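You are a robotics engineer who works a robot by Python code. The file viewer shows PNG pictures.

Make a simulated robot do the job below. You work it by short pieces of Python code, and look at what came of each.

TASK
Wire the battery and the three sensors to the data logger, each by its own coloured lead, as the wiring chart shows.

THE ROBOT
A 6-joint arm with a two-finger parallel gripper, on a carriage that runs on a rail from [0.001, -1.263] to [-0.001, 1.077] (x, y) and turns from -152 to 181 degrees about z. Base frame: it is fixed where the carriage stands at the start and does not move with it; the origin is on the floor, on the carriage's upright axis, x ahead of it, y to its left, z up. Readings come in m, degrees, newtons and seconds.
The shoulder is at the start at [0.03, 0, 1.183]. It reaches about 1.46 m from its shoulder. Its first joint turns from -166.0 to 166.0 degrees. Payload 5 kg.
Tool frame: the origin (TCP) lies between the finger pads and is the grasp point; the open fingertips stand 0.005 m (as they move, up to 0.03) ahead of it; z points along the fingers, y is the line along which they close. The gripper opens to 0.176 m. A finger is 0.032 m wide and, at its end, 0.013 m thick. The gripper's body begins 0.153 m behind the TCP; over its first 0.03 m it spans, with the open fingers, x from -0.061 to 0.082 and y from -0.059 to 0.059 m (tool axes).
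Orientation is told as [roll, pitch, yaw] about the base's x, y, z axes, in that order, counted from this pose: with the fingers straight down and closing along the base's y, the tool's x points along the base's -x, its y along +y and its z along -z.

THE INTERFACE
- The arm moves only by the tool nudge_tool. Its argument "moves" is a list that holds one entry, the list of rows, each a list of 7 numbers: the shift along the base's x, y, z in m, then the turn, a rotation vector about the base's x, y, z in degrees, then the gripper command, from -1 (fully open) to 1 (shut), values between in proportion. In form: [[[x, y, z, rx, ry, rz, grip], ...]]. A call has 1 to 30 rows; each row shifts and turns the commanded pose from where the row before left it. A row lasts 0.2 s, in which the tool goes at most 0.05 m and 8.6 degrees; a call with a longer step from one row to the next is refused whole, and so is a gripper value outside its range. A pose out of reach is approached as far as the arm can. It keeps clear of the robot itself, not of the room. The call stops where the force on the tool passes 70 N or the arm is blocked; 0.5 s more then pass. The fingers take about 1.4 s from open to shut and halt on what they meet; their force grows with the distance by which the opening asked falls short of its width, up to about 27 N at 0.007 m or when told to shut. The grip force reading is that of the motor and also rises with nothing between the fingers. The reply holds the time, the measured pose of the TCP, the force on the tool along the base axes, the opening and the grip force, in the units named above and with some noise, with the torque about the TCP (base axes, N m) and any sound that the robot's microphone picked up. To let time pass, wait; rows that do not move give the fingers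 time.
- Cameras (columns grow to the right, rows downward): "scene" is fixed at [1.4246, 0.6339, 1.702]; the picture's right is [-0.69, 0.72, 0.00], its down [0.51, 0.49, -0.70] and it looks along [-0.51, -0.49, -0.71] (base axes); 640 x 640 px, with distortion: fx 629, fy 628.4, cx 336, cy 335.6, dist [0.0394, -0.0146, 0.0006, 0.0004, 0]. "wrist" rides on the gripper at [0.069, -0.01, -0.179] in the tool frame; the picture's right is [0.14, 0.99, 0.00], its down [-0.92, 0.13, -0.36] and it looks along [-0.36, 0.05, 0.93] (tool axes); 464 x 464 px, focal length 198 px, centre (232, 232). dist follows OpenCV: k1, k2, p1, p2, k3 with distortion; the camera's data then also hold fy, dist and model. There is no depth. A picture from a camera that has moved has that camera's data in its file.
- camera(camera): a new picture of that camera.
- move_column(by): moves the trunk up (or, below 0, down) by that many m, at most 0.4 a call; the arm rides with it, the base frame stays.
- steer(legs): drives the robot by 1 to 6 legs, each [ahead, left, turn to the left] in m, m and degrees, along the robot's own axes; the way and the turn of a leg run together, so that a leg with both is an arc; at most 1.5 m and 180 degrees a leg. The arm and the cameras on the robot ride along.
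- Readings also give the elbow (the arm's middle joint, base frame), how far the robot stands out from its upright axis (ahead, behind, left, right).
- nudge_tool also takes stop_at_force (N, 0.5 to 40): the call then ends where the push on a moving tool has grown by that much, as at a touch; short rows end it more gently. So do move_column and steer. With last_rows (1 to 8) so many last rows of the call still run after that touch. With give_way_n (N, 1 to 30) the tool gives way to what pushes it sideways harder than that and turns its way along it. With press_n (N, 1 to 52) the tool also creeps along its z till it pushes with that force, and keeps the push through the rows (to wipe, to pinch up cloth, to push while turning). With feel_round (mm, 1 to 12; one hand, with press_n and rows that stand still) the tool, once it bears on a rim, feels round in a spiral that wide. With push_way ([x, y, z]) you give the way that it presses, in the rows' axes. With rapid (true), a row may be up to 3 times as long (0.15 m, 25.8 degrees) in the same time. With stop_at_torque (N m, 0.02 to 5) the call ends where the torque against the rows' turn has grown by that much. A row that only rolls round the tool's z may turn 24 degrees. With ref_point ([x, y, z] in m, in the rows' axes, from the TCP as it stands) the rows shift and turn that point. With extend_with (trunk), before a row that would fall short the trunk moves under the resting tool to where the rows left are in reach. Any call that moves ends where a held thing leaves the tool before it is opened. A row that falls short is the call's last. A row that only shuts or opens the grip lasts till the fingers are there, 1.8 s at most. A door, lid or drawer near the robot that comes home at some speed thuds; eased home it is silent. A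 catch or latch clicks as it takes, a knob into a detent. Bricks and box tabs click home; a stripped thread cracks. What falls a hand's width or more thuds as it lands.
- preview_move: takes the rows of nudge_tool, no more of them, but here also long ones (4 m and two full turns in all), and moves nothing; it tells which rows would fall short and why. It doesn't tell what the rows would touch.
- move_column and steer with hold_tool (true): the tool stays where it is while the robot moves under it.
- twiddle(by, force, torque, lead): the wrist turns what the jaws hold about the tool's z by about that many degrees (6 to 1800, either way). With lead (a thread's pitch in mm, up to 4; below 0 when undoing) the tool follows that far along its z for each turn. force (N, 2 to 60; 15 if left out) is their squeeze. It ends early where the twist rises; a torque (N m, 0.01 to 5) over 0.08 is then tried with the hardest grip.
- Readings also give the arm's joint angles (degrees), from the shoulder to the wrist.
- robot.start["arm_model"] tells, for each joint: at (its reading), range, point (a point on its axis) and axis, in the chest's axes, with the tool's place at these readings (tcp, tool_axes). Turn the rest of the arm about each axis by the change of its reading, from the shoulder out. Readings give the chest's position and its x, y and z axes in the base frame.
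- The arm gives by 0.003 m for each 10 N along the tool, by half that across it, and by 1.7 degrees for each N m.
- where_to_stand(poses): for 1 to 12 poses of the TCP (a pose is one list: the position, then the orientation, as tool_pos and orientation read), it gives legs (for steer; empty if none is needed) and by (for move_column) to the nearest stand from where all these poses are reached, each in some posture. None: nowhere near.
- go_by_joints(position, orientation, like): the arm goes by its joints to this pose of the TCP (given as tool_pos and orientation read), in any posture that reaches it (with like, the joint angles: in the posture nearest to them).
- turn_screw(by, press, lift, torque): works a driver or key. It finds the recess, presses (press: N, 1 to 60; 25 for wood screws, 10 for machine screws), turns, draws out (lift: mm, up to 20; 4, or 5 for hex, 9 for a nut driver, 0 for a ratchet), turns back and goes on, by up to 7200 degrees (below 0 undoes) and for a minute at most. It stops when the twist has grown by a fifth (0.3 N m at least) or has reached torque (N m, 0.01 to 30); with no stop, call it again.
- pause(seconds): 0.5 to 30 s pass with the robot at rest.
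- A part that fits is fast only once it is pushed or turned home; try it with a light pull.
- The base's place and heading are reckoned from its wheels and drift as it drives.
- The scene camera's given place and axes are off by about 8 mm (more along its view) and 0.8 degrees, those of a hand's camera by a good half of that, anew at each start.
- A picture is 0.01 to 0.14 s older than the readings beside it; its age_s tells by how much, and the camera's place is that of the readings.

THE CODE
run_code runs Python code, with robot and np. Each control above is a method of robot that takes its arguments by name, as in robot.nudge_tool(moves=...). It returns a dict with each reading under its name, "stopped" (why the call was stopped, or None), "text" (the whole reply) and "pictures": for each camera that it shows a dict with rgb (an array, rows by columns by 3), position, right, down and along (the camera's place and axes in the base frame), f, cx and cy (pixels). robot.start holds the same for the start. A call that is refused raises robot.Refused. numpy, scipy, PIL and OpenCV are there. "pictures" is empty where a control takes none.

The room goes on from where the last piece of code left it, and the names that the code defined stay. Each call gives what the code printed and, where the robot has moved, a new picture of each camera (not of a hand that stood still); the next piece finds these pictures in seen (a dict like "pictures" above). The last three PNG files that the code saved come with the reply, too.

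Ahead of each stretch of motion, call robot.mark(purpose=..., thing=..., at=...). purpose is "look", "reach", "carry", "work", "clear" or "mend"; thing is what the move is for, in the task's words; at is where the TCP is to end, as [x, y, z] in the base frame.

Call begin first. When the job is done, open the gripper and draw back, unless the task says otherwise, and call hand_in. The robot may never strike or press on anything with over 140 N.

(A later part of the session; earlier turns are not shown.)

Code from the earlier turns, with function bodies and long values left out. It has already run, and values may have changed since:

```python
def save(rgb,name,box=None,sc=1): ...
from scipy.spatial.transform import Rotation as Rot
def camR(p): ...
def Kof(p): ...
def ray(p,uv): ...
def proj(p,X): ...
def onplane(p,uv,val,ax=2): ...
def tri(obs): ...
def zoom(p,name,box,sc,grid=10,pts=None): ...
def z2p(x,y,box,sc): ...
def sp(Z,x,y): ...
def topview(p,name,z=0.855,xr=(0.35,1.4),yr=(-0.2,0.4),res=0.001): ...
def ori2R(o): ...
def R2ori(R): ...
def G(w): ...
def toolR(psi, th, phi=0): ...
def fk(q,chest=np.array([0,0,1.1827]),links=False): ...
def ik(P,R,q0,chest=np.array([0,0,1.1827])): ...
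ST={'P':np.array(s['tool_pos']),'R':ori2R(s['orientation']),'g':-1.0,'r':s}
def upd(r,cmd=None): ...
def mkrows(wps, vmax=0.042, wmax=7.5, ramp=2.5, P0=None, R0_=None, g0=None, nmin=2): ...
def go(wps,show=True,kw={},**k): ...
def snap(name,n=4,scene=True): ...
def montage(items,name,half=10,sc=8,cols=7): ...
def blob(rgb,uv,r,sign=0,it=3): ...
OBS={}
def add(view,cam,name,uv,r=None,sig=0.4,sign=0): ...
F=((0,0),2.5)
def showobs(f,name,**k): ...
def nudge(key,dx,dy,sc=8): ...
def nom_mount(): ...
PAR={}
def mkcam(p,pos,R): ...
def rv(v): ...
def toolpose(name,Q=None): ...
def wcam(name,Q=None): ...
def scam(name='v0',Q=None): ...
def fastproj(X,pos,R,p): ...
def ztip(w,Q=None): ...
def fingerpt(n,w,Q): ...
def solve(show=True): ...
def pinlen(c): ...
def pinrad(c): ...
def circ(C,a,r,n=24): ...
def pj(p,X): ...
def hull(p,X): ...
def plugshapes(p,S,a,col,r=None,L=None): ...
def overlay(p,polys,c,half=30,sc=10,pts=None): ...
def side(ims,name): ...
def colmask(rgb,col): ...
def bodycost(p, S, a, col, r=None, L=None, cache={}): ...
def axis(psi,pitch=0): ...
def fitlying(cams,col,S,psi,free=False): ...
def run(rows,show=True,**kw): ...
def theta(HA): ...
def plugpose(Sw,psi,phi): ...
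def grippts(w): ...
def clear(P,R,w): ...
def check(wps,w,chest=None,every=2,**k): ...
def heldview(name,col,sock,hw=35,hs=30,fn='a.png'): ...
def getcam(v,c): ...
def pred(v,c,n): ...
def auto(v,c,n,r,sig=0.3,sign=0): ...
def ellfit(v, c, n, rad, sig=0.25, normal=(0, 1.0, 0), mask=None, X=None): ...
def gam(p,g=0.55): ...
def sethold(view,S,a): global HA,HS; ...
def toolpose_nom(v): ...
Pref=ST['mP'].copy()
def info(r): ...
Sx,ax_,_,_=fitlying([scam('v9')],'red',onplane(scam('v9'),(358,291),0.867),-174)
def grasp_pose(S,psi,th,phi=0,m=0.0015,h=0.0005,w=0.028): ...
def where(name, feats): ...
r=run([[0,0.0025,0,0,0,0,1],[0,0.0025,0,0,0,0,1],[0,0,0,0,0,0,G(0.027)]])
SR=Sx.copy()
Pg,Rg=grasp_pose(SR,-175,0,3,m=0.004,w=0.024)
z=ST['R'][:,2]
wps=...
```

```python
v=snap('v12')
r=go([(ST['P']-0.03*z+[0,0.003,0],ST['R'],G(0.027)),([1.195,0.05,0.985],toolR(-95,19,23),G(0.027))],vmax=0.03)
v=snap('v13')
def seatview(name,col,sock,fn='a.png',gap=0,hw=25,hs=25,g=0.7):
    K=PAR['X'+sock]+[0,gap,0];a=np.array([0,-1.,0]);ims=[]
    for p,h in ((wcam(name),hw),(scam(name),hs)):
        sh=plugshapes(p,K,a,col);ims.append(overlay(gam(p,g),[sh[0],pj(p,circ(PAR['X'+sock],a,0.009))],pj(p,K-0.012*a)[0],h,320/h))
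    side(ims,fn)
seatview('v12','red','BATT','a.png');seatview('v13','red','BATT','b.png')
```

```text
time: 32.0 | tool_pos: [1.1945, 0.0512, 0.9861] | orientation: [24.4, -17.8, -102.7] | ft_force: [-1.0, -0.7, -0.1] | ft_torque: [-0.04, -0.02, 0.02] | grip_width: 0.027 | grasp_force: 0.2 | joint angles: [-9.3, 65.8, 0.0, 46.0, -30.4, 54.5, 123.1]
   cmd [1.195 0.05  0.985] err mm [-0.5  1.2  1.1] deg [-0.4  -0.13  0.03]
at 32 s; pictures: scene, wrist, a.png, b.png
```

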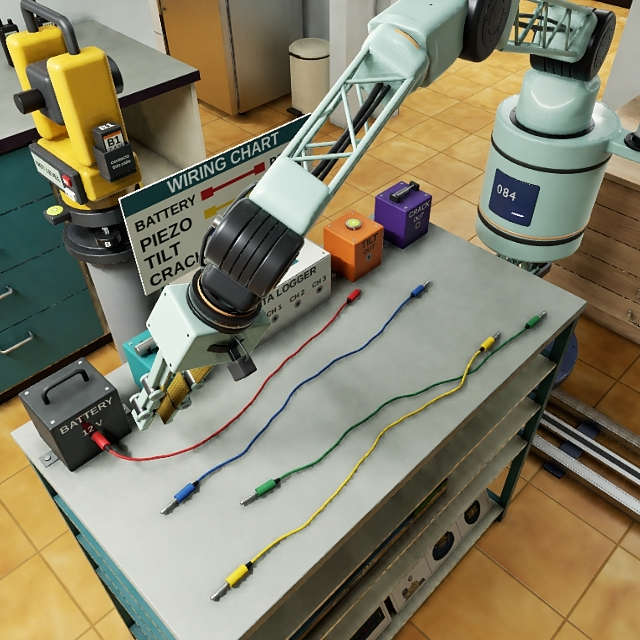

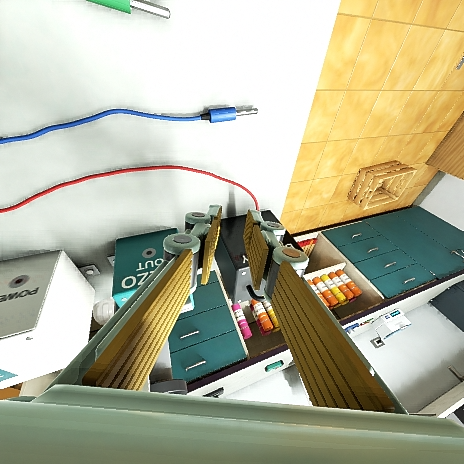

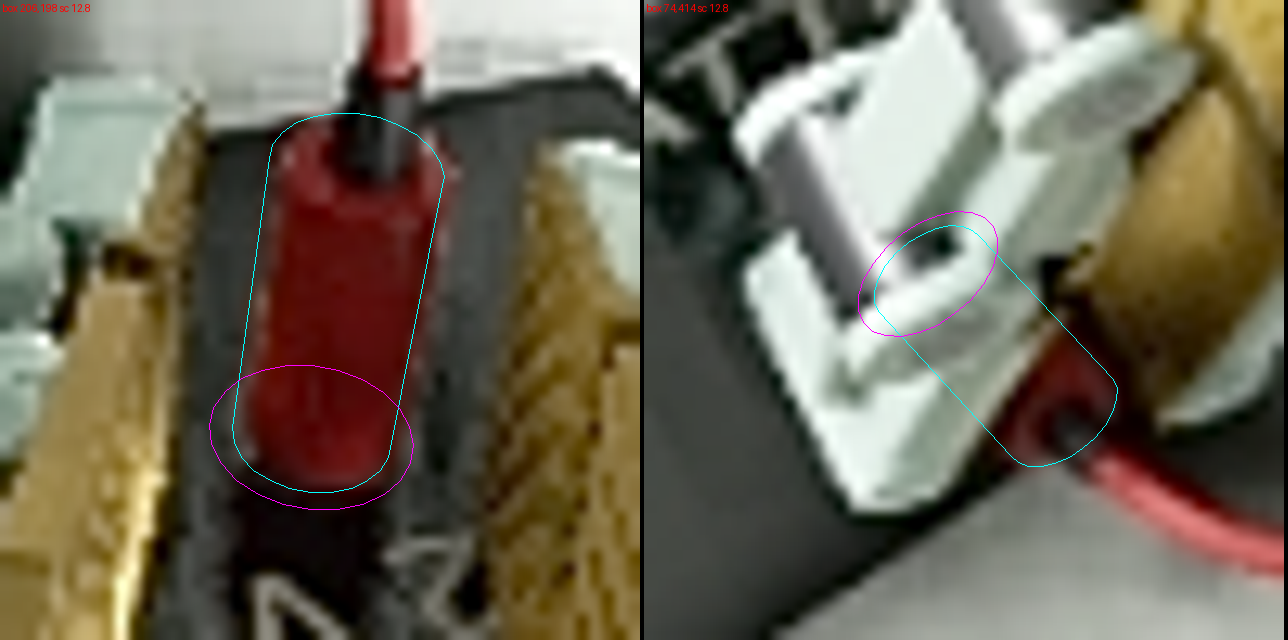

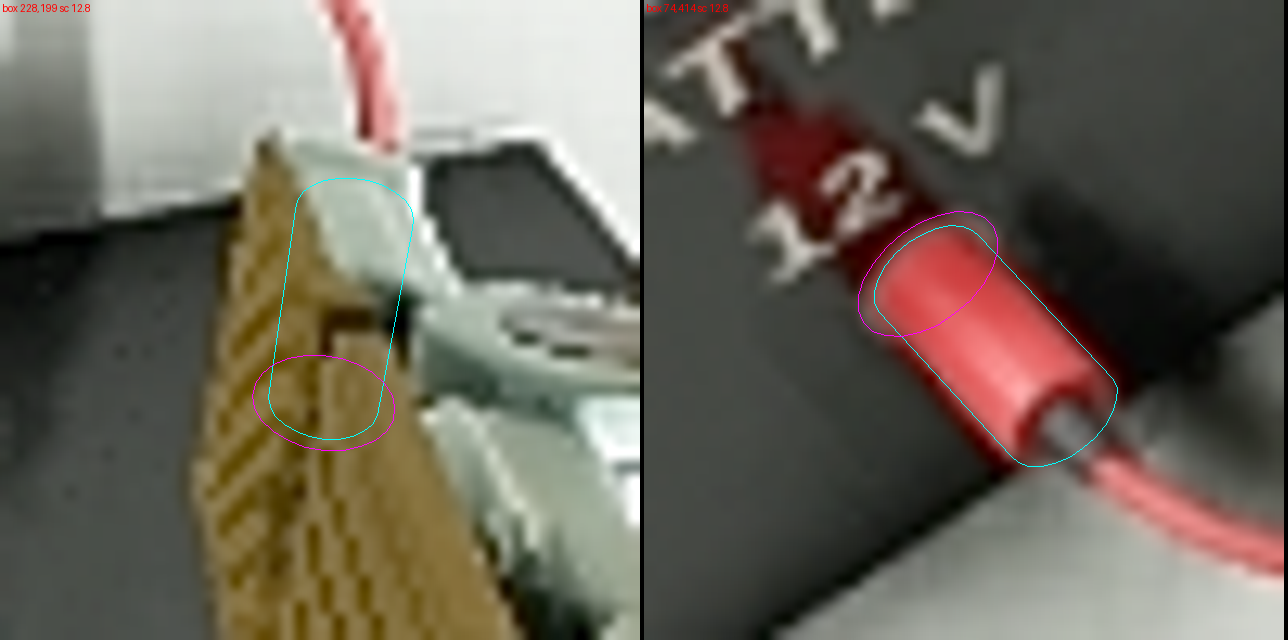

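```python
from scipy.ndimage import map_coordinates as mc
def gapfit(p,col,sock):
    # slide the seated outline along the socket axis; edge strength on its two ends
    K=PAR['X'+sock];a=np.array([0,-1.,0]);f=p['rgb'].astype(float);Y=f@[.3,.59,.11];out=[]
    view=K-p['position'];view/=np.linalg.norm(view);u=-(view-(view@a)*a);u/=np.linalg.norm(u);w=np.cross(a,u)
    t=np.radians(np.linspace(-45,45,15));arc=0.007*(np.outer(np.cos(t),u)+np.outer(np.sin(t),w))
    gs=np.arange(-0.004,0.0061,0.0001)
    for off,sg in((0,1),(0.03,1)):
        prof=np.array([mc(Y,pj(p,K+sg*arc-a*(off+g)).T[::-1],order=3).mean() for g in gs]);d=np.abs(np.gradient(prof));out.append(round(gs[d.argmax()]*1000,1))
    return out
print('gap front/rear mm',gapfit(scam('v13'),'red','BATT'))
robot.mark(purpose='reach',thing='red lead, plug for POWER',at=Pg.tolist())
wps=[([1.1,0.072,1.0],toolR(-105,14,16),G(0.027)),([0.92,0.075,1.0],toolR(-130,6,6),G(0.026)),([0.735,0.035,0.975],toolR(-157,0,3),G(0.024))]
r=go(wps);v=snap('v14')
zoom(v['w'],'a.png',(0,0,464,464),2.5,20)
```

```text
gap front/rear mm [np.float64(-0.9), np.float64(0.8)]
time: 35.4 | tool_pos: [0.734, 0.0363, 0.976] | orientation: [2.9, -0.1, -156.8] | ft_force: [0.5, 0.7, -0.2] | ft_torque: [0.0, 0.01, -0.01] | grip_width: 0.0235 | grasp_force: 0.1 | joint angles: [-4.3, 35.7, 0.0, 112.5, -5.5, 31.2, 165.7]
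   cmd [0.735 0.035 0.975] err mm [-1.   1.3  1. ] deg [0.05 0.13 0.2 ]
at 35 s; pictures: scene, wrist, a.png
```

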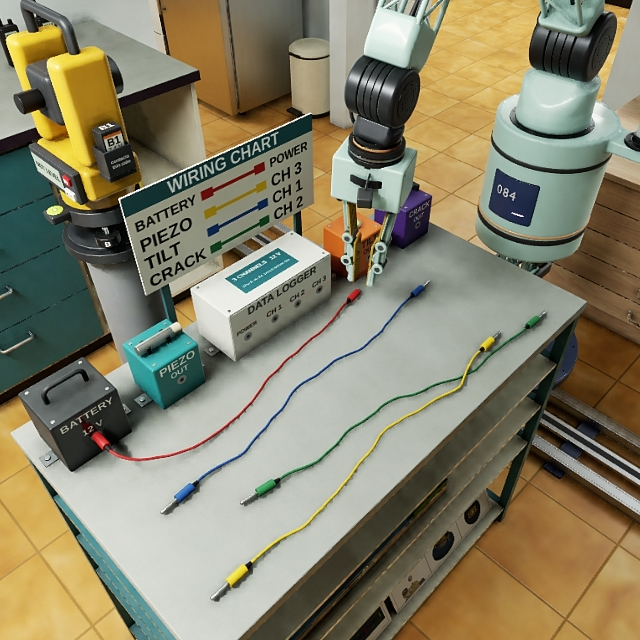

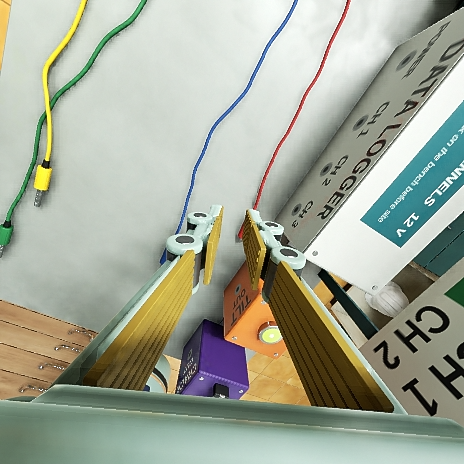

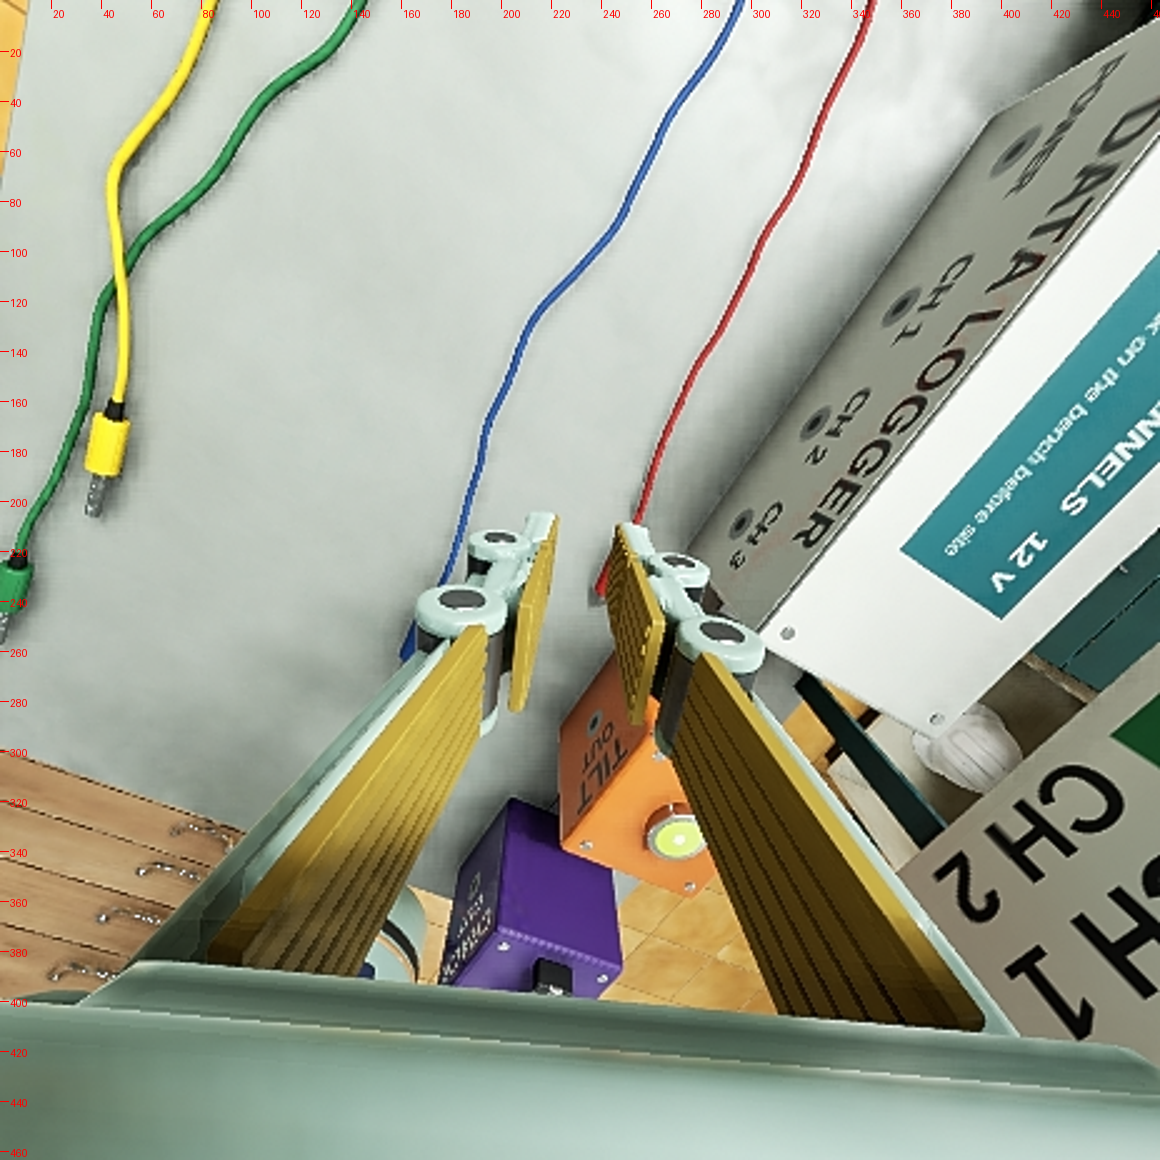

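```python
def addsock(v,names,c='w',sig=0.25):
    for n in names: print(n,ellfit(v,c,n,[0.0032 if n in('POWER','BATT') else 0.0036,0.009],sig),end='; ')
    print()
addsock('v14',['POWER','CH1','CH2','CH3','TILT']);addsock('v13',['POWER','PIEZO'])
for n,q,r_ in (('log1',(788,633),4.5),('log4',(937,718),4.5),('tilt1',(586,846),3.8),('tilt4',(689,887),3.8),('crack2',(503,947),3.8),('crack3',(602,979),3.8)): add('v14','w',n,sp(F,*q),r_,0.35)
add('v14','w','lab2',sp(F,900,550),None,0.5);add('v14','w','lab1',sp(F,1002,619),None,0.5)
for n in('T_kA_px_L','T_kB_px_L','T_kA_px_R','T_kB_px_R'): auto('v14','s',n,3.0,0.3,-1)
showobs(lambda k:k[0] in('v13','v14'),'a.png')
SD=solve()
Pb=ST['mP'].copy()
r=robot.steer(legs=[[0,0.45,0]],hold_tool=True);upd(r);print(r['text'])
v=snap('v15');v['stand']=1
```

```text
POWER (array([0.83, 0.06]), np.float64(-250.2)); CH1 (array([0.11, 0.46]), np.float64(-268.6)); CH2 (array([-0.06,  0.35]), np.float64(-287.6)); CH3 (array([-0.1 ,  0.24]), np.float64(-297.7)); TILT (array([-0.48,  0.17]), np.float64(-211.5)); 
POWER (array([ 0.57, -0.58]), np.float64(-314.9)); PIEZO (array([ 0.51, -0.39]), np.float64(-343.8)); 
rms px 0.26333126620935793 big {('v1', 'w', 'log2'): [-0.4, 1.0], ('v2', 'w', 'T_kB_px_L'): [1.1, -0.1], ('v5', 's', 'T_kA_px_R'): [1.1, 0.1], ('v5', 's', 'T_kA_px_L'): [-0.3, 1.4]}
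wc [-1.8  0.1  5.4 -1.7 -7.5  0. ] +- [0.3 0.2 0.9 1.  1.1 1. ]
sc [ 4.   1.2  2.4 -4.2 10.8  6.3] +- [1.3 1.3 1.5 1.4 1.  0.9]
fing [15.4 16.9 18.1 44.8 19.2 94.9  0.6] +- [0.2 0.2 0.1 0.5 0.1 0.5 0.3]
zt [28.1 22.1] +- [1.  0.4]
bench [-36.8 905.6   0.5 860.2] +- [0.3 1.  0.9 1.1]
XBATT [1264.4  -36.7  905.6] +- [0.5 0.3 1. ]
XCH1 [895.  -36.7 905.6] +- [0.3 0.3 1. ]
XCH2 [837.  -36.8 905.6] +- [0.3 0.3 1. ]
XCH3 [779.1 -36.8 905.6] +- [0.3 0.4 1. ]
XCRACK [475.4 -37.  905.6] +- [0.6 0.6 1. ]
XPIEZO [1104.9  -36.6  905.7] +- [0.4 0.4 1. ]
XPOWER [960.4 -36.6 905.7] +- [0.4 0.3 1. ]
XTILT [635.6 -36.9 905.6] +- [0.5 0.4 1. ]
time: 44.7
tool_pos: [0.7374, 0.0321, 0.9762]
orientation: [2.8, -0.4, -156.7]
ft_force: [0.1, 0.1, 0.4]
ft_torque: [-0.1, 0.03, 0.02]
grip_width: 0.0235
grasp_force: 0.0
joint angles: [29.6, 41.8, 0.0, 97.8, -3.1, 38.3, 129.6]
elbow: [0.4363, 0.2124, 1.6383]
trunk travel left (down, up): [-0.15, 0.2]
robot x, y, heading: [0.0005, 0.4436, 0.1]
stands out: [0.814, 0.247, 0.863, 1.938]
chest position: [0.0005, 0.4456, 1.1824]
chest axes: [[1.0, 0.0018, 0.0], [-0.0018, 1.0, -0.0003], [0.0, 0.0003, 1.0]]
at 45 s; pictures: scene, wrist, a.png
```

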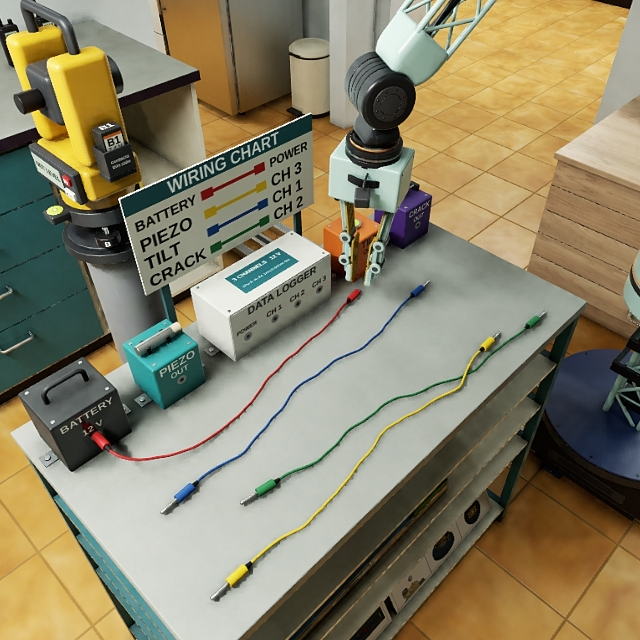

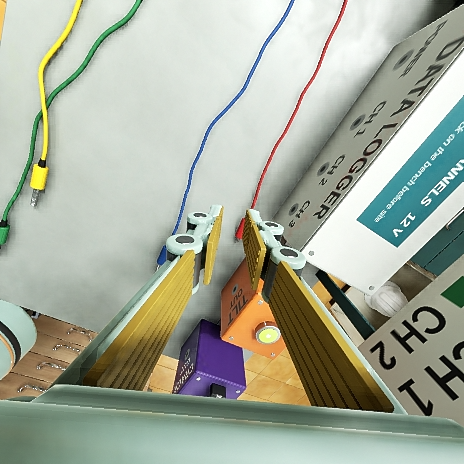

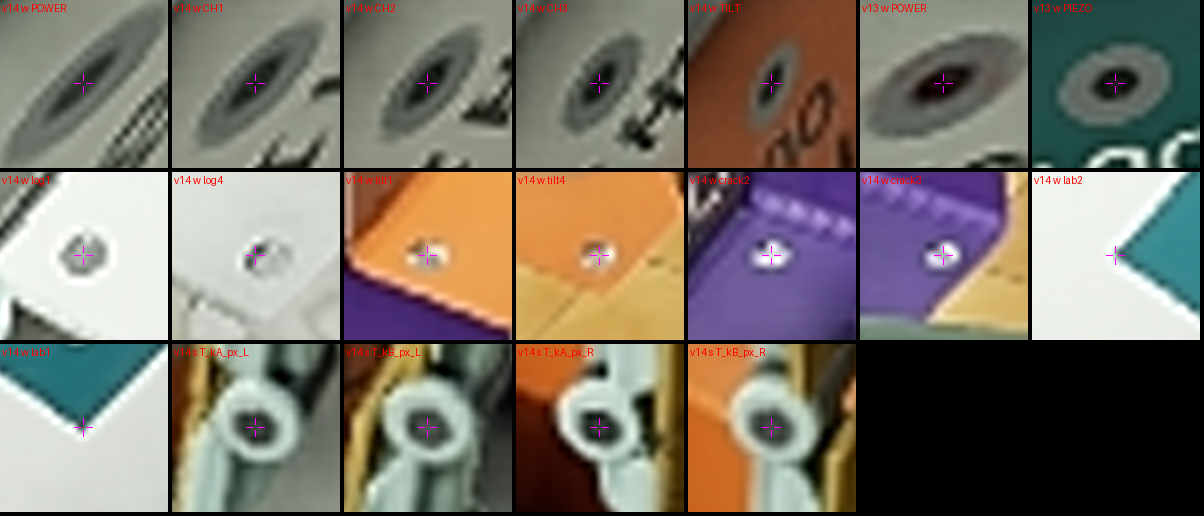

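```python
nudge(('v14','w','log4'),10,2)
addsock('v15',['POWER','CH1','CH2','CH3','TILT'])
for n,r_ in (('log1',4.5),('tilt1',3.8),('crack2',3.8),('crack3',3.8)):
    add('v15','w',n,OBS[('v14','w',n)][0]+[-2,-1.5],r_,0.35)
for n in('T_kA_px_L','T_kB_px_L','T_kA_px_R','T_kB_px_R'): auto('v15','s',n,3.0,0.3,-1)
showobs(lambda k:k[0] in('v15',),'a.png')
SD=solve()
CC=np.array([0.85,0,0.9])
def W2C(P,R):
    b=PAR['base1'];Rb=rv([0,0,b[3]]);return CC+Rb.T@(np.array(P)-b[:3]-CC),Rb.T@R
def cw(wps): return [(*W2C(w[0],w[1]),w[2]) for w in wps]
_snap=snap
def snap(name,**k):
    v=_snap(name,**k);v['stand']=1;return v
SR,aR,_,_=fitlying([scam('v15'),scam('v14')],'red',SR,-170)
```

```text
POWER (array([0.45, 0.63]), np.float64(-253.0)); CH1 (array([0.71, 0.14]), np.float64(-283.1)); CH2 (array([0.65, 0.04]), np.float64(-300.9)); CH3 (array([ 0.66, -0.01]), np.float64(-319.1)); TILT (array([0.35, 0.19]), np.float64(-233.4)); 
rms px 0.2509424611104898 big {('v1', 'w', 'log2'): [-0.4, 1.2], ('v2', 'w', 'T_kB_px_L'): [1.1, -0.1], ('v5', 's', 'T_kA_px_R'): [1.2, 0.1], ('v5', 's', 'T_kA_px_L'): [-0.3, 1.4]}
wc [-1.9  0.2  5.4 -1.5 -7.   0.2] +- [0.3 0.2 0.9 0.9 1.  0.9]
sc [ 4.   1.2  2.3 -4.3 10.9  6.4] +- [1.2 1.2 1.4 1.3 1.  0.9]
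fing [15.4 16.9 18.1 44.8 19.2 94.9  0.6] +- [0.2 0.2 0.1 0.5 0.1 0.5 0.3]
zt [28.1 22.1] +- [1.  0.4]
bench [-36.8 905.6   0.7 860.2] +- [0.3 1.  0.9 1.1]
base1 [-0.4  0.7 -0.2  1.7] +- [0.5 0.5 0.4 1.7]
XBATT [1264.4  -36.7  905.6] +- [0.5 0.3 1. ]
XCH1 [894.9 -36.7 905.6] +- [0.3 0.3 1. ]
XCH2 [837.  -36.8 905.6] +- [0.3 0.3 1. ]
XCH3 [779.2 -36.9 905.6] +- [0.3 0.3 1. ]
XCRACK [475.3 -37.1 905.6] +- [0.6 0.6 1. ]
XPIEZO [1104.9  -36.6  905.7] +- [0.4 0.4 1. ]
XPOWER [960.2 -36.7 905.5] +- [0.3 0.3 1. ]
XTILT [635.6 -36.9 905.6] +- [0.4 0.4 1. ]
red [ 696.78   -9.18 -170.05] -0.702
at 45 s; pictures: a.png
```

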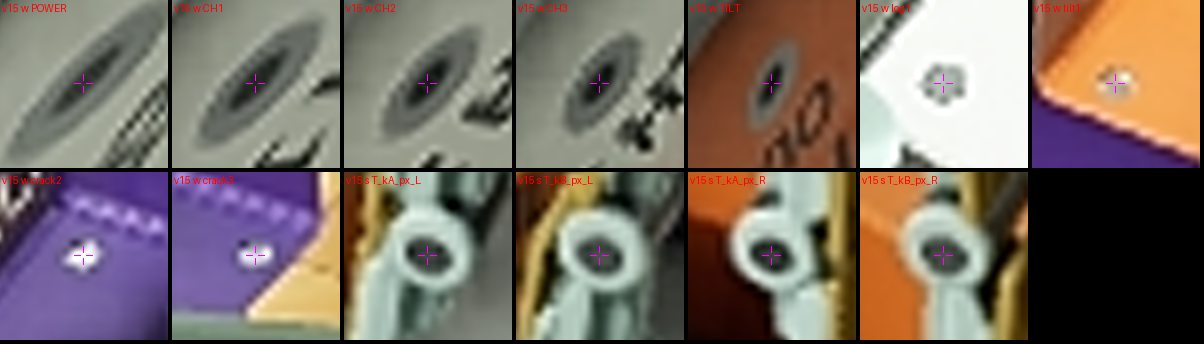

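```python
Pg,Rg=grasp_pose(SR,-176,0,3,m=0.005,w=0.024,h=0.0008);Pg[1]+=0.0015;print(Pg,clear(Pg,Rg,0.024)['logger'])
wps=[(Pg+[0.002,0.016,0.05],toolR(-172,0,3),G(0.024)),(Pg+[-0.001,0.002,0.018],Rg,G(0.024))]
check(cw(wps),0.024,vmax=0.02,every=1)
robot.mark(purpose='reach',thing='red lead, plug for POWER',at=Pg.tolist())
r=go(cw(wps),vmax=0.02);v=snap('v16')
def lyingview(name,col,S,a,fn='a.png',hw=40,hs=30):
    side([overlay(p,plugshapes(p,S,a,col)[:2],pj(p,S-0.01*a)[0],h,320/h) for p,h in((wcam(name),hw),(scam(name),hs))],fn)
S2,a2,_,_=fitlying([wcam('v16')],'red',SR,-170);lyingview('v16','red',SR,aR,hw=60)
```

```text
[ 0.7176 -0.005   0.89  ] 0.006414634957737642
0 [0.737 0.032 0.976] [ 29.5  41.8  97.5  -3.2  38.7 129.7] 0.0 logger 24 bench 88
1 [0.735 0.03  0.973] [ 29.7  42.   97.7  -3.3  38.4 130.9] 0.0 logger 23 bench 85
2 [0.73  0.025 0.965] [ 30.2  42.3  98.2  -3.5  37.6 134.2] 0.0 logger 21 bench 77
3 [0.723 0.017 0.952] [ 30.8  43.1  98.6  -3.8  36.4 139.5] 0.0 logger 16 bench 64
4 [0.72  0.009 0.937] [ 31.4  44.1  98.7  -4.   35.4 144.3] 0.0 logger 6 bench 49
5 [0.718 0.002 0.922] [ 31.9  45.3  98.6  -4.2  34.5 146. ] 0.0 logger 5 bench 34
6 [ 0.717 -0.002  0.912] [ 32.1  46.   98.4  -4.3  33.9 147.1] 0.0 logger 7 bench 24
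7 [ 0.717 -0.003  0.908] [ 32.2  46.3  98.3  -4.4  33.7 147.5] 0.0 logger 7 bench 20
time: 46.5 | tool_pos: [0.7154, -0.0043, 0.9081] | orientation: [3.2, 0.3, -176.1] | ft_force: [-0.5, 0.1, 0.0] | ft_torque: [-0.01, -0.04, -0.03] | grip_width: 0.0235 | grasp_force: 0.1 | joint angles: [32.3, 46.2, 0.0, 98.8, -4.4, 32.9, 147.6]
   cmd [ 0.7171 -0.0034  0.9082] err mm [-1.7 -0.9 -0.1] deg [-0.18 -0.31 -0.  ]
red [ 697.84   -9.65 -169.31] -0.746
at 46 s; pictures: scene, wrist, a.png
```

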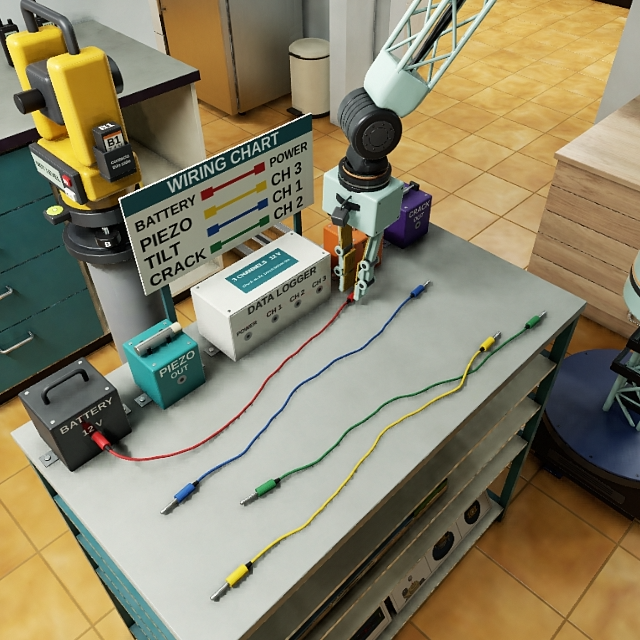

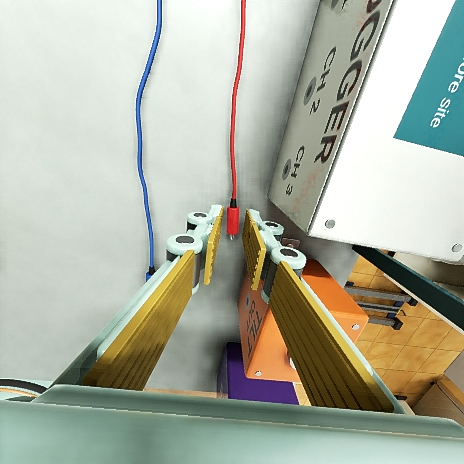

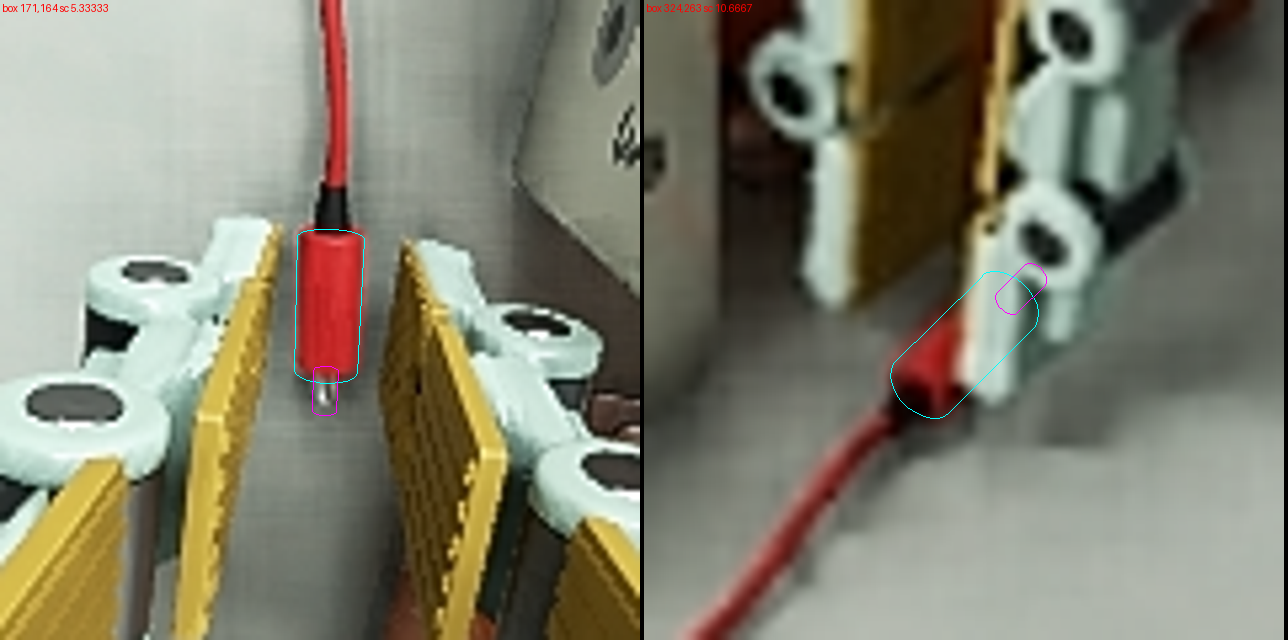

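```python
def rel(view,P,R):
    Pv,Rv=toolpose(view);return ST['P']+(np.array(P)-Pv),(R@Rv.T)@ST['R']
Sc_=S2-0.016*a2+0.016*axis(-175.5)
Pg,Rg=grasp_pose(Sc_,-175.5,0,3,m=0.005,w=0.024,h=0.0008);print(Pg,toolpose('v16')[0],clear(Pg,Rg,0.024)['logger'])
Pc,Rc=rel('v16',Pg,Rg)
r=go([(Pc,Rc,G(0.024))],vmax=0.004,ramp=2,kw={'stop_at_force':4})
if not r['stopped'] or ST['P'][2]-Pc[2]<0.002:
    r=run([[0,0,0,0,0,0,1.0]]);v=snap('v17')
    def fitheld(name,col,S0_,a0,fixz=True):
        # plug between the pads: y and heading are set by the pads; fit the slide along the plug
        P,R=toolpose(name);p=wcam(name);hs=R.T@(S0_-P);ha=R.T@a0;hs[1]=0;ha[1]=0;ha/=np.linalg.norm(ha)
        return hs,ha
    HS,HA=fitheld('v17','red',Sc_,axis(-175.5));print(HS,HA)
    P_,R_=toolpose('v17');lyingview('v17','red',P_+R_@HS,R_@HA,hw=25)
```

```text
[ 0.7184 -0.0051  0.89  ] [ 0.7149 -0.0042  0.908 ] 0.005245719021734874
time: 48.2 | tool_pos: [0.7187, -0.0046, 0.8889] | orientation: [2.8, -0.1, -175.6] | ft_force: [0.1, -0.8, 0.8] | ft_torque: [-0.01, -0.03, 0.01] | grip_width: 0.0235 | grasp_force: 0.1 | joint angles: [32.2, 47.8, 0.0, 97.9, -4.3, 32.8, 147.0]
   cmd [ 0.7206 -0.0044  0.8901] err mm [-1.9 -0.2 -1.2] deg [ 0.01 -0.24 -0.06]
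time: 49.0 | tool_pos: [0.7188, -0.0045, 0.8889] | orientation: [2.8, -0.1, -175.6] | ft_force: [0.2, 0.0, -1.1] | mean force: [-0.25, 0.11, 0.3] | ft_torque: [0.04, 0.0, 0.0] | grip_width: 0.0136 | grasp_force: 26.4 | joint angles: [32.2, 47.8, 0.0, 97.9, -4.2, 32.8, 146.9]
   cmd [ 0.7206 -0.0044  0.8901] err mm [-1.8 -0.1 -1.2] deg [ 0.01 -0.24 -0.06]
[-0.0216  0.      0.0218] [-1.      0.      0.0013]
at 49 s; pictures: scene, wrist, a.png
```

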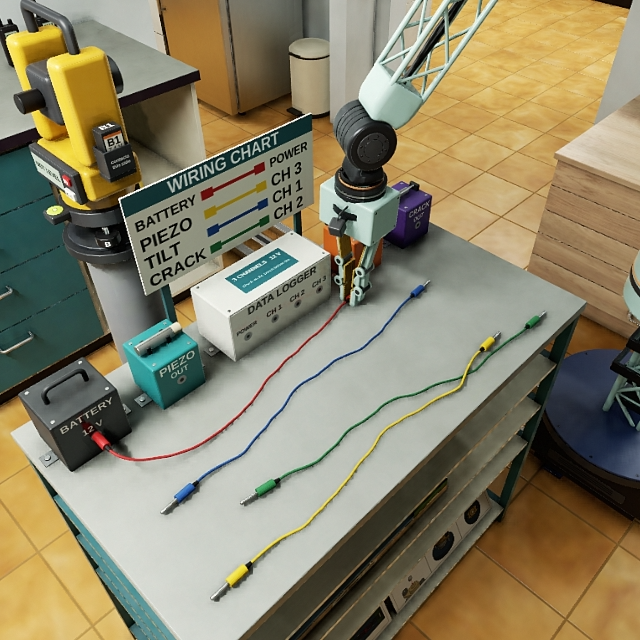

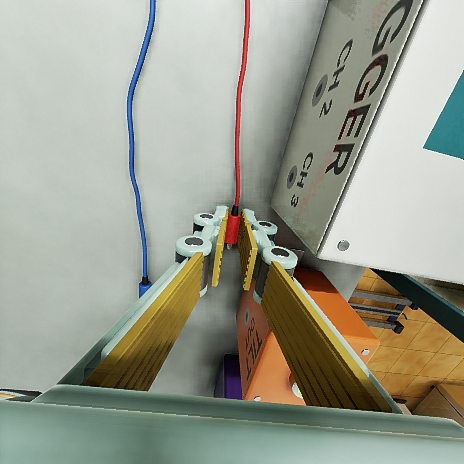

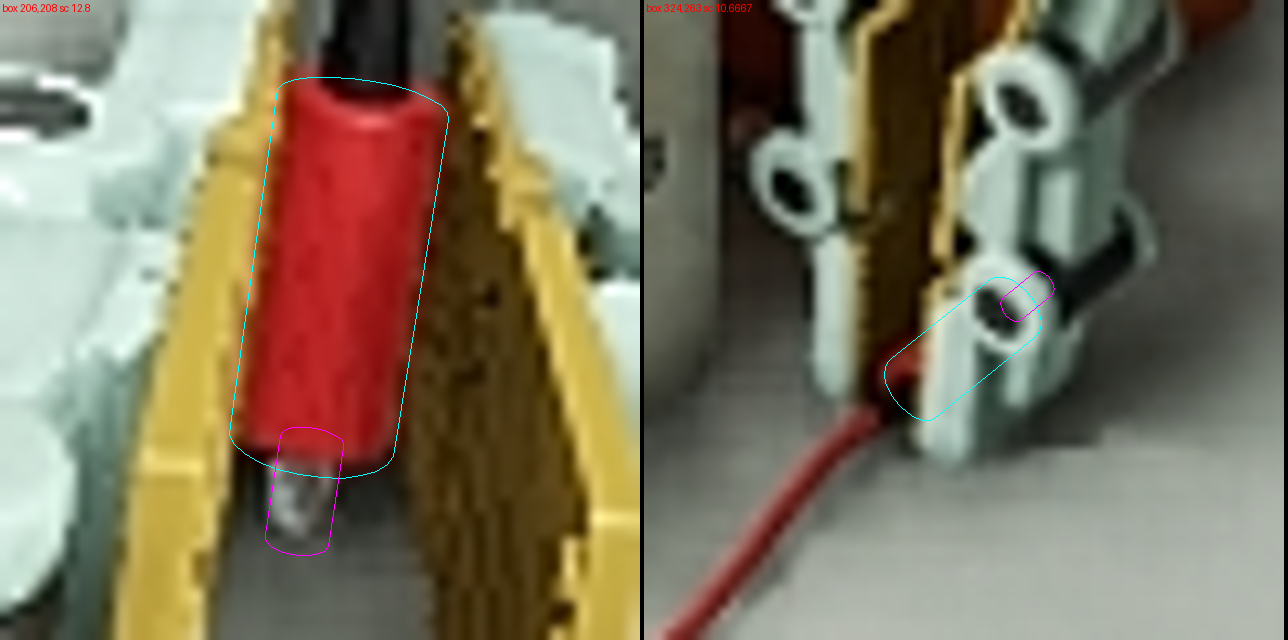

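```python
def fitslide(name,col,hs,ha,show=True):
    P,R=toolpose(name);p=wcam(name);ds=np.arange(-0.003,0.0031,0.0001)
    c=[bodycost(p,P+R@(hs+d*ha),R@ha,col) for d in ds];d=ds[int(np.argmin(c))]
    if show: print('slide',round(d*1000,1),round(min(c),2))
    return hs+d*ha
addsock('v16',['CH2','CH3']);auto('v16','w','log1',7,0.4);addsock('v17',['CH2','CH3']);auto('v17','w','log1',8,0.4)
for vv in('v16','v17'):
    for n in('T_kA_px_L','T_kB_px_L','T_kA_px_R','T_kB_px_R'): auto(vv,'s',n,3.0,0.3,-1)
SD=solve(False);print(PAR['base1'],PAR['pose_v16'],PAR['pose_v17'])
Sc_[2]=PAR['bench'][3]+0.007
HS,HA=fitheld('v17','red',Sc_,axis(-175.5));HS=fitslide('v17','red',HS,HA);print(HS,HA)
K=PAR['XPOWER']
wps=[(*plugpose([0.696,0.008,0.893],-172,3),1),(*plugpose([0.735,0.04,0.92],-150,2),1),(*plugpose([0.86,0.075,0.925],-112,0),1),(*plugpose([0.95,0.04,0.912],-93,0),1),(*plugpose(K+[0,0.0095+0.008,0],-90,0),1)]
rows=check(cw(wps),0.014,vmax=0.025,every=1);print(len(rows),clear(*plugpose(K,-90,0),0.027))
```

```text
CH2 (array([0.53, 1.63]), np.float64(-269.0)); CH3 (array([0.63, 1.16]), np.float64(-295.0)); 
CH2 (array([-0.61,  1.79]), np.float64(-287.4)); CH3 (array([-0.36,  1.11]), np.float64(-278.1)); 
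[ 0.0002  0.0009 -0.0001  0.0025] [ 0.0002  0.0004 -0.0002  0.      0.0002  0.0004] [ 0.0002 -0.0002  0.0003  0.0002  0.      0.0002]
slide -1.2 -0.49
[-0.0212  0.      0.0223] [-1.      0.      0.0012]
0 [ 0.721 -0.004  0.89 ] [ 32.1  47.9  97.6  -4.5  33.2 147.2] 0.0 logger 3 bench 3
1 [ 0.719 -0.002  0.895] [ 32.   47.3  98.1  -4.5  33.2 146.6] 0.0 logger 5 bench 8
2 [0.717 0.006 0.909] [ 31.6  46.   99.1  -4.4  33.3 145.2] 0.0 logger 10 bench 21
3 [0.72  0.021 0.924] [ 30.8  44.6  99.8  -3.7  33.8 139.5] 0.0 logger 25 bench 36
4 [0.732 0.034 0.935] [ 29.7  44.1  99.1  -2.9  35.  132.5] 0.0 logger 34 bench 47
5 [0.748 0.047 0.941] [ 28.5  44.2  97.7  -2.1  36.4 125.7] 0.0 logger 42 bench 54
6 [0.764 0.058 0.944] [ 27.4  44.7  96.1  -1.5  37.8 118.9] 0.0 logger 54 bench 56
7 [0.785 0.069 0.945] [ 26.2  45.5  93.8  -1.1  39.5 112.5] 0.0 logger 66 bench 58
8 [0.807 0.079 0.946] [ 25.   46.6  91.   -0.7  41.5 106.3] 0.0 logger 78 bench 59
9 [0.83  0.088 0.947] [ 24.   47.9  87.8  -0.5  43.8 100.2] 0.0 logger 88 bench 60
10 [0.854 0.093 0.947] [23.1 49.4 84.1 -0.2 46.3 93.6] 0.0 logger 97 bench 61
11 [0.878 0.093 0.947] [22.5 51.1 80.1 -0.1 48.9 87.6] 0.0 logger 100 bench 60
12 [0.901 0.088 0.945] [22.2 53.  75.7 -0.1 51.3 83.4] 0.0 logger 98 bench 58
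13 [0.924 0.08  0.941] [22.2 55.2 71.  -0.1 53.8 79.1] 0.0 logger 92 bench 54
14 [0.945 0.068 0.936] [22.4 57.6 66.1 -0.1 56.3 73.8] 0.0 logger 83 bench 50
15 [0.955 0.047 0.932] [23.3 59.5 62.1 -0.1 58.4 69. ] 0.0 logger 64 bench 46
16 [0.959 0.023 0.93 ] [24.4 61.  59.  -0.1 60.  66.7] 0.0 logger 41 bench 43
17 [0.96  0.007 0.928] [25.2 61.8 57.1 -0.1 61.1 65.2] 0.0 logger 26 bench 42
18 [0.96  0.001 0.928] [25.5 62.2 56.4 -0.1 61.4 64.6] 0.0 logger 20 bench 41
18 {'crack': np.float64(0.3947626380274721), 'tilt': np.float64(0.2347733877871532), 'logger': np.float64(0.0035288851914868705), 'piezo': np.float64(0.05536571112707471), 'batt': np.float64(0.20528346864114316), 'crackT': np.float64(0.394328264289177), 'tiltT': np.float64(0.2626461462858345), 'piezoT': np.float64(0.06800375644247668), 'battT': np.float64(0.21643283336691507), 'chart': np.float64(0.06871607030823541), 'bench': np.float64(0.04025727660782408)}
at 49 s; pictures: none, as the robot has not moved
```

```python
robot.mark(purpose='carry',thing='red lead, plug for POWER',at=plugpose(K,-90,0)[0].tolist())
r=go(cw(wps),vmax=0.025);v=snap('v18')
heldview('v18','red','POWER',hw=30);topview(scam('v18'),'b.png',z=0.865,res=0.0008)
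```

```text
time: 53.0 | tool_pos: [0.9586, 0.0003, 0.9281] | orientation: [0.0, 0.2, -90.3] | ft_force: [-0.2, -0.7, 0.1] | ft_torque: [0.01, 0.02, -0.01] | grip_width: 0.0136 | grasp_force: 26.7 | joint angles: [25.7, 62.3, 0.0, 56.1, 0.2, 61.7, 64.6]
   cmd [0.9601 0.0008 0.9278] err mm [-1.5 -0.5  0.3] deg [ 0.27 -0.   -0.16]
tip-socket mm [-1.1  7.3  0. ] axis [-0.0028 -1.     -0.0041]
at 53 s; pictures: scene, wrist, a.png, b.png
```

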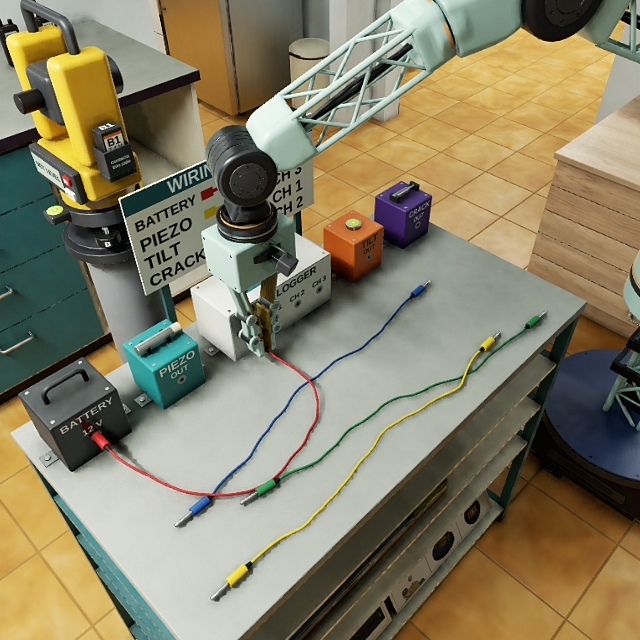

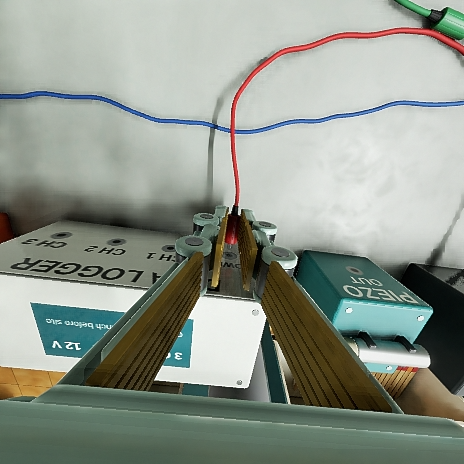

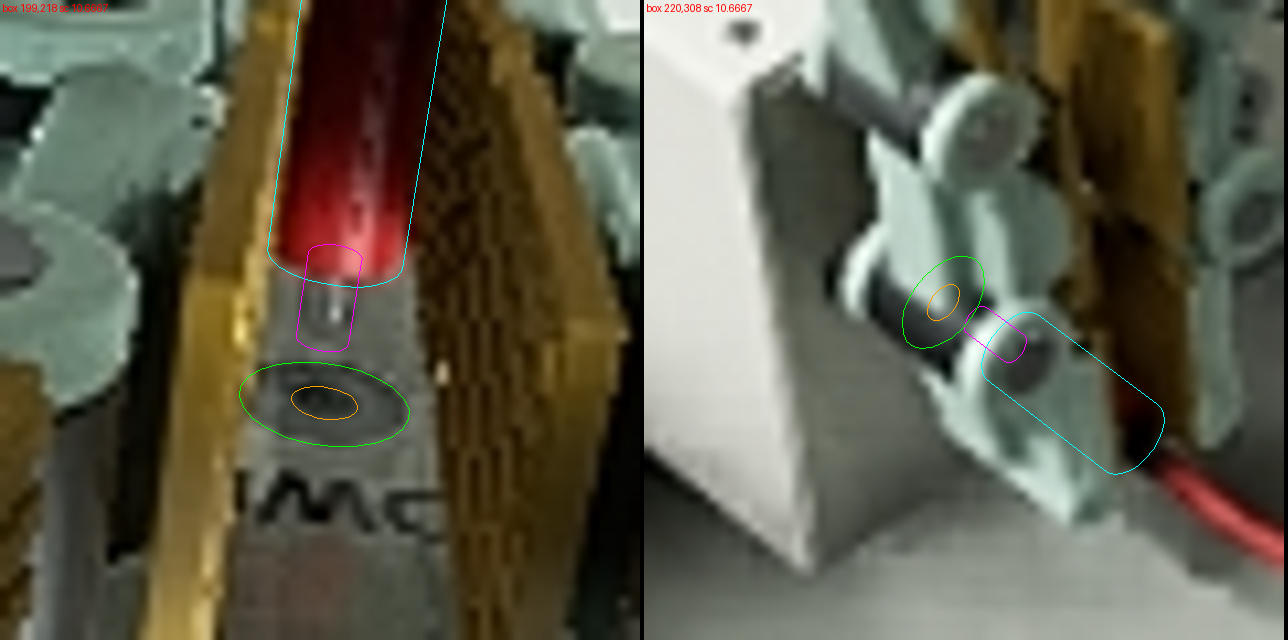

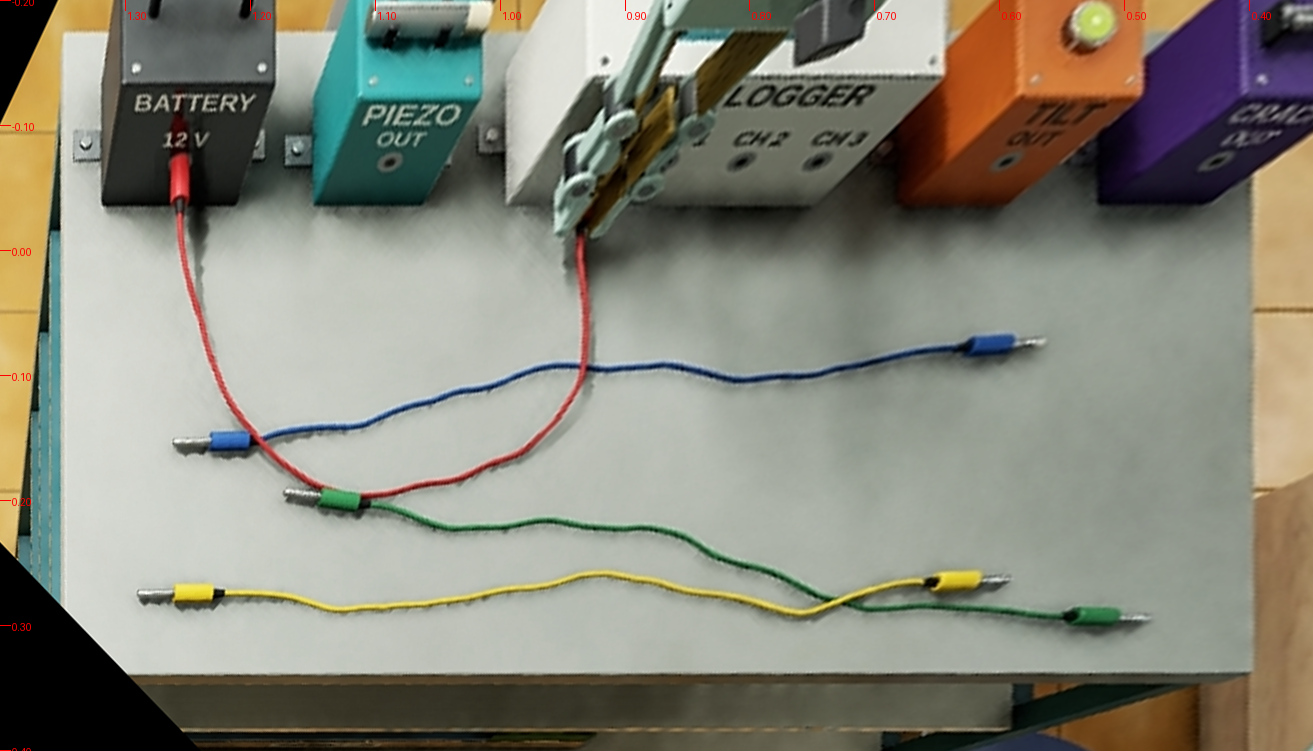

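```python
addsock('v18',['POWER','CH2','CH3','PIEZO'],sig=0.2)
for n,r_ in(('log2',6),('log3',5.5)): auto('v18','w',n,r_,0.4)
for n in('T_kA_px_L','T_kB_px_L','T_kA_px_R','T_kB_px_R'): auto('v18','s',n,3.0,0.5,-1)
showobs(lambda k:k[0] in('v16','v17','v18'),'b.png')
SD=solve();print(PAR['pose_v18'])
HS,HA=fitheld('v17','red',np.r_[Sc_[:2],PAR['bench'][3]+0.007],axis(-175.5));HS=fitslide('v17','red',HS,HA);print(HS,HA);fitslide('v18','red',HS,HA)
heldview('v18','red','POWER',hw=25)
```

```text
POWER (array([-0.1 , -0.27]), np.float64(-186.2)); CH2 (array([-0.07, -0.3 ]), np.float64(-311.2)); CH3 (array([-0.06, -0.31]), np.float64(-316.2)); PIEZO (array([ 0.52, -0.57]), np.float64(-248.9)); 
rms px 0.26121615151369704 big {('v1', 'w', 'log2'): [-0.2, 1.1], ('v2', 'w', 'T_kB_px_L'): [1.1, -0.1], ('v5', 's', 'T_kA_px_R'): [1.2, 0.1], ('v5', 's', 'T_kA_px_L'): [-0.3, 1.4], ('v18', 'w', 'log3'): [-0.6, -1.6]}
wc [-2.   0.2  5.4 -1.1 -6.8  0.2] +- [0.2 0.2 0.8 0.8 1.  0.9]
sc [ 3.8  1.   2.7 -4.  10.7  6.4] +- [1.1 1.2 1.4 1.2 0.9 0.9]
fing [15.4 17.  18.  44.9 19.2 95.   0.6] +- [0.2 0.2 0.1 0.5 0.1 0.5 0.3]
zt [28.  22.2] +- [1.  0.4]
bench [-36.9 905.6   1.  860.2] +- [0.3 0.9 0.9 1. ]
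base1 [ 0.2  0.7 -0.2  1.3] +- [0.4 0.4 0.3 1.3]
XBATT [1264.4  -36.7  905.6] +- [0.4 0.3 0.9]
XCH1 [894.9 -36.8 905.6] +- [0.3 0.3 0.9]
XCH2 [837.  -36.9 905.5] +- [0.3 0.3 0.9]
XCH3 [779.2 -37.  905.5] +- [0.3 0.3 0.9]
XCRACK [475.2 -37.2 905.6] +- [0.6 0.6 0.9]
XPIEZO [1104.9  -36.5  905.7] +- [0.4 0.4 0.9]
XPOWER [960.2 -36.8 905.6] +- [0.3 0.3 0.9]
XTILT [635.5 -37.  905.5] +- [0.4 0.4 0.9]
[ 0.     -0.0002 -0.0001  0.0007  0.0006 -0.0004]
slide -1.2 -0.5
[-0.0212  0.      0.0221] [-1.      0.      0.0013]
slide 0.6 -0.46
tip-socket mm [-1.   6.8 -0.2] axis [-0.0044 -1.     -0.0049]
at 53 s; pictures: b.png, a.png
```

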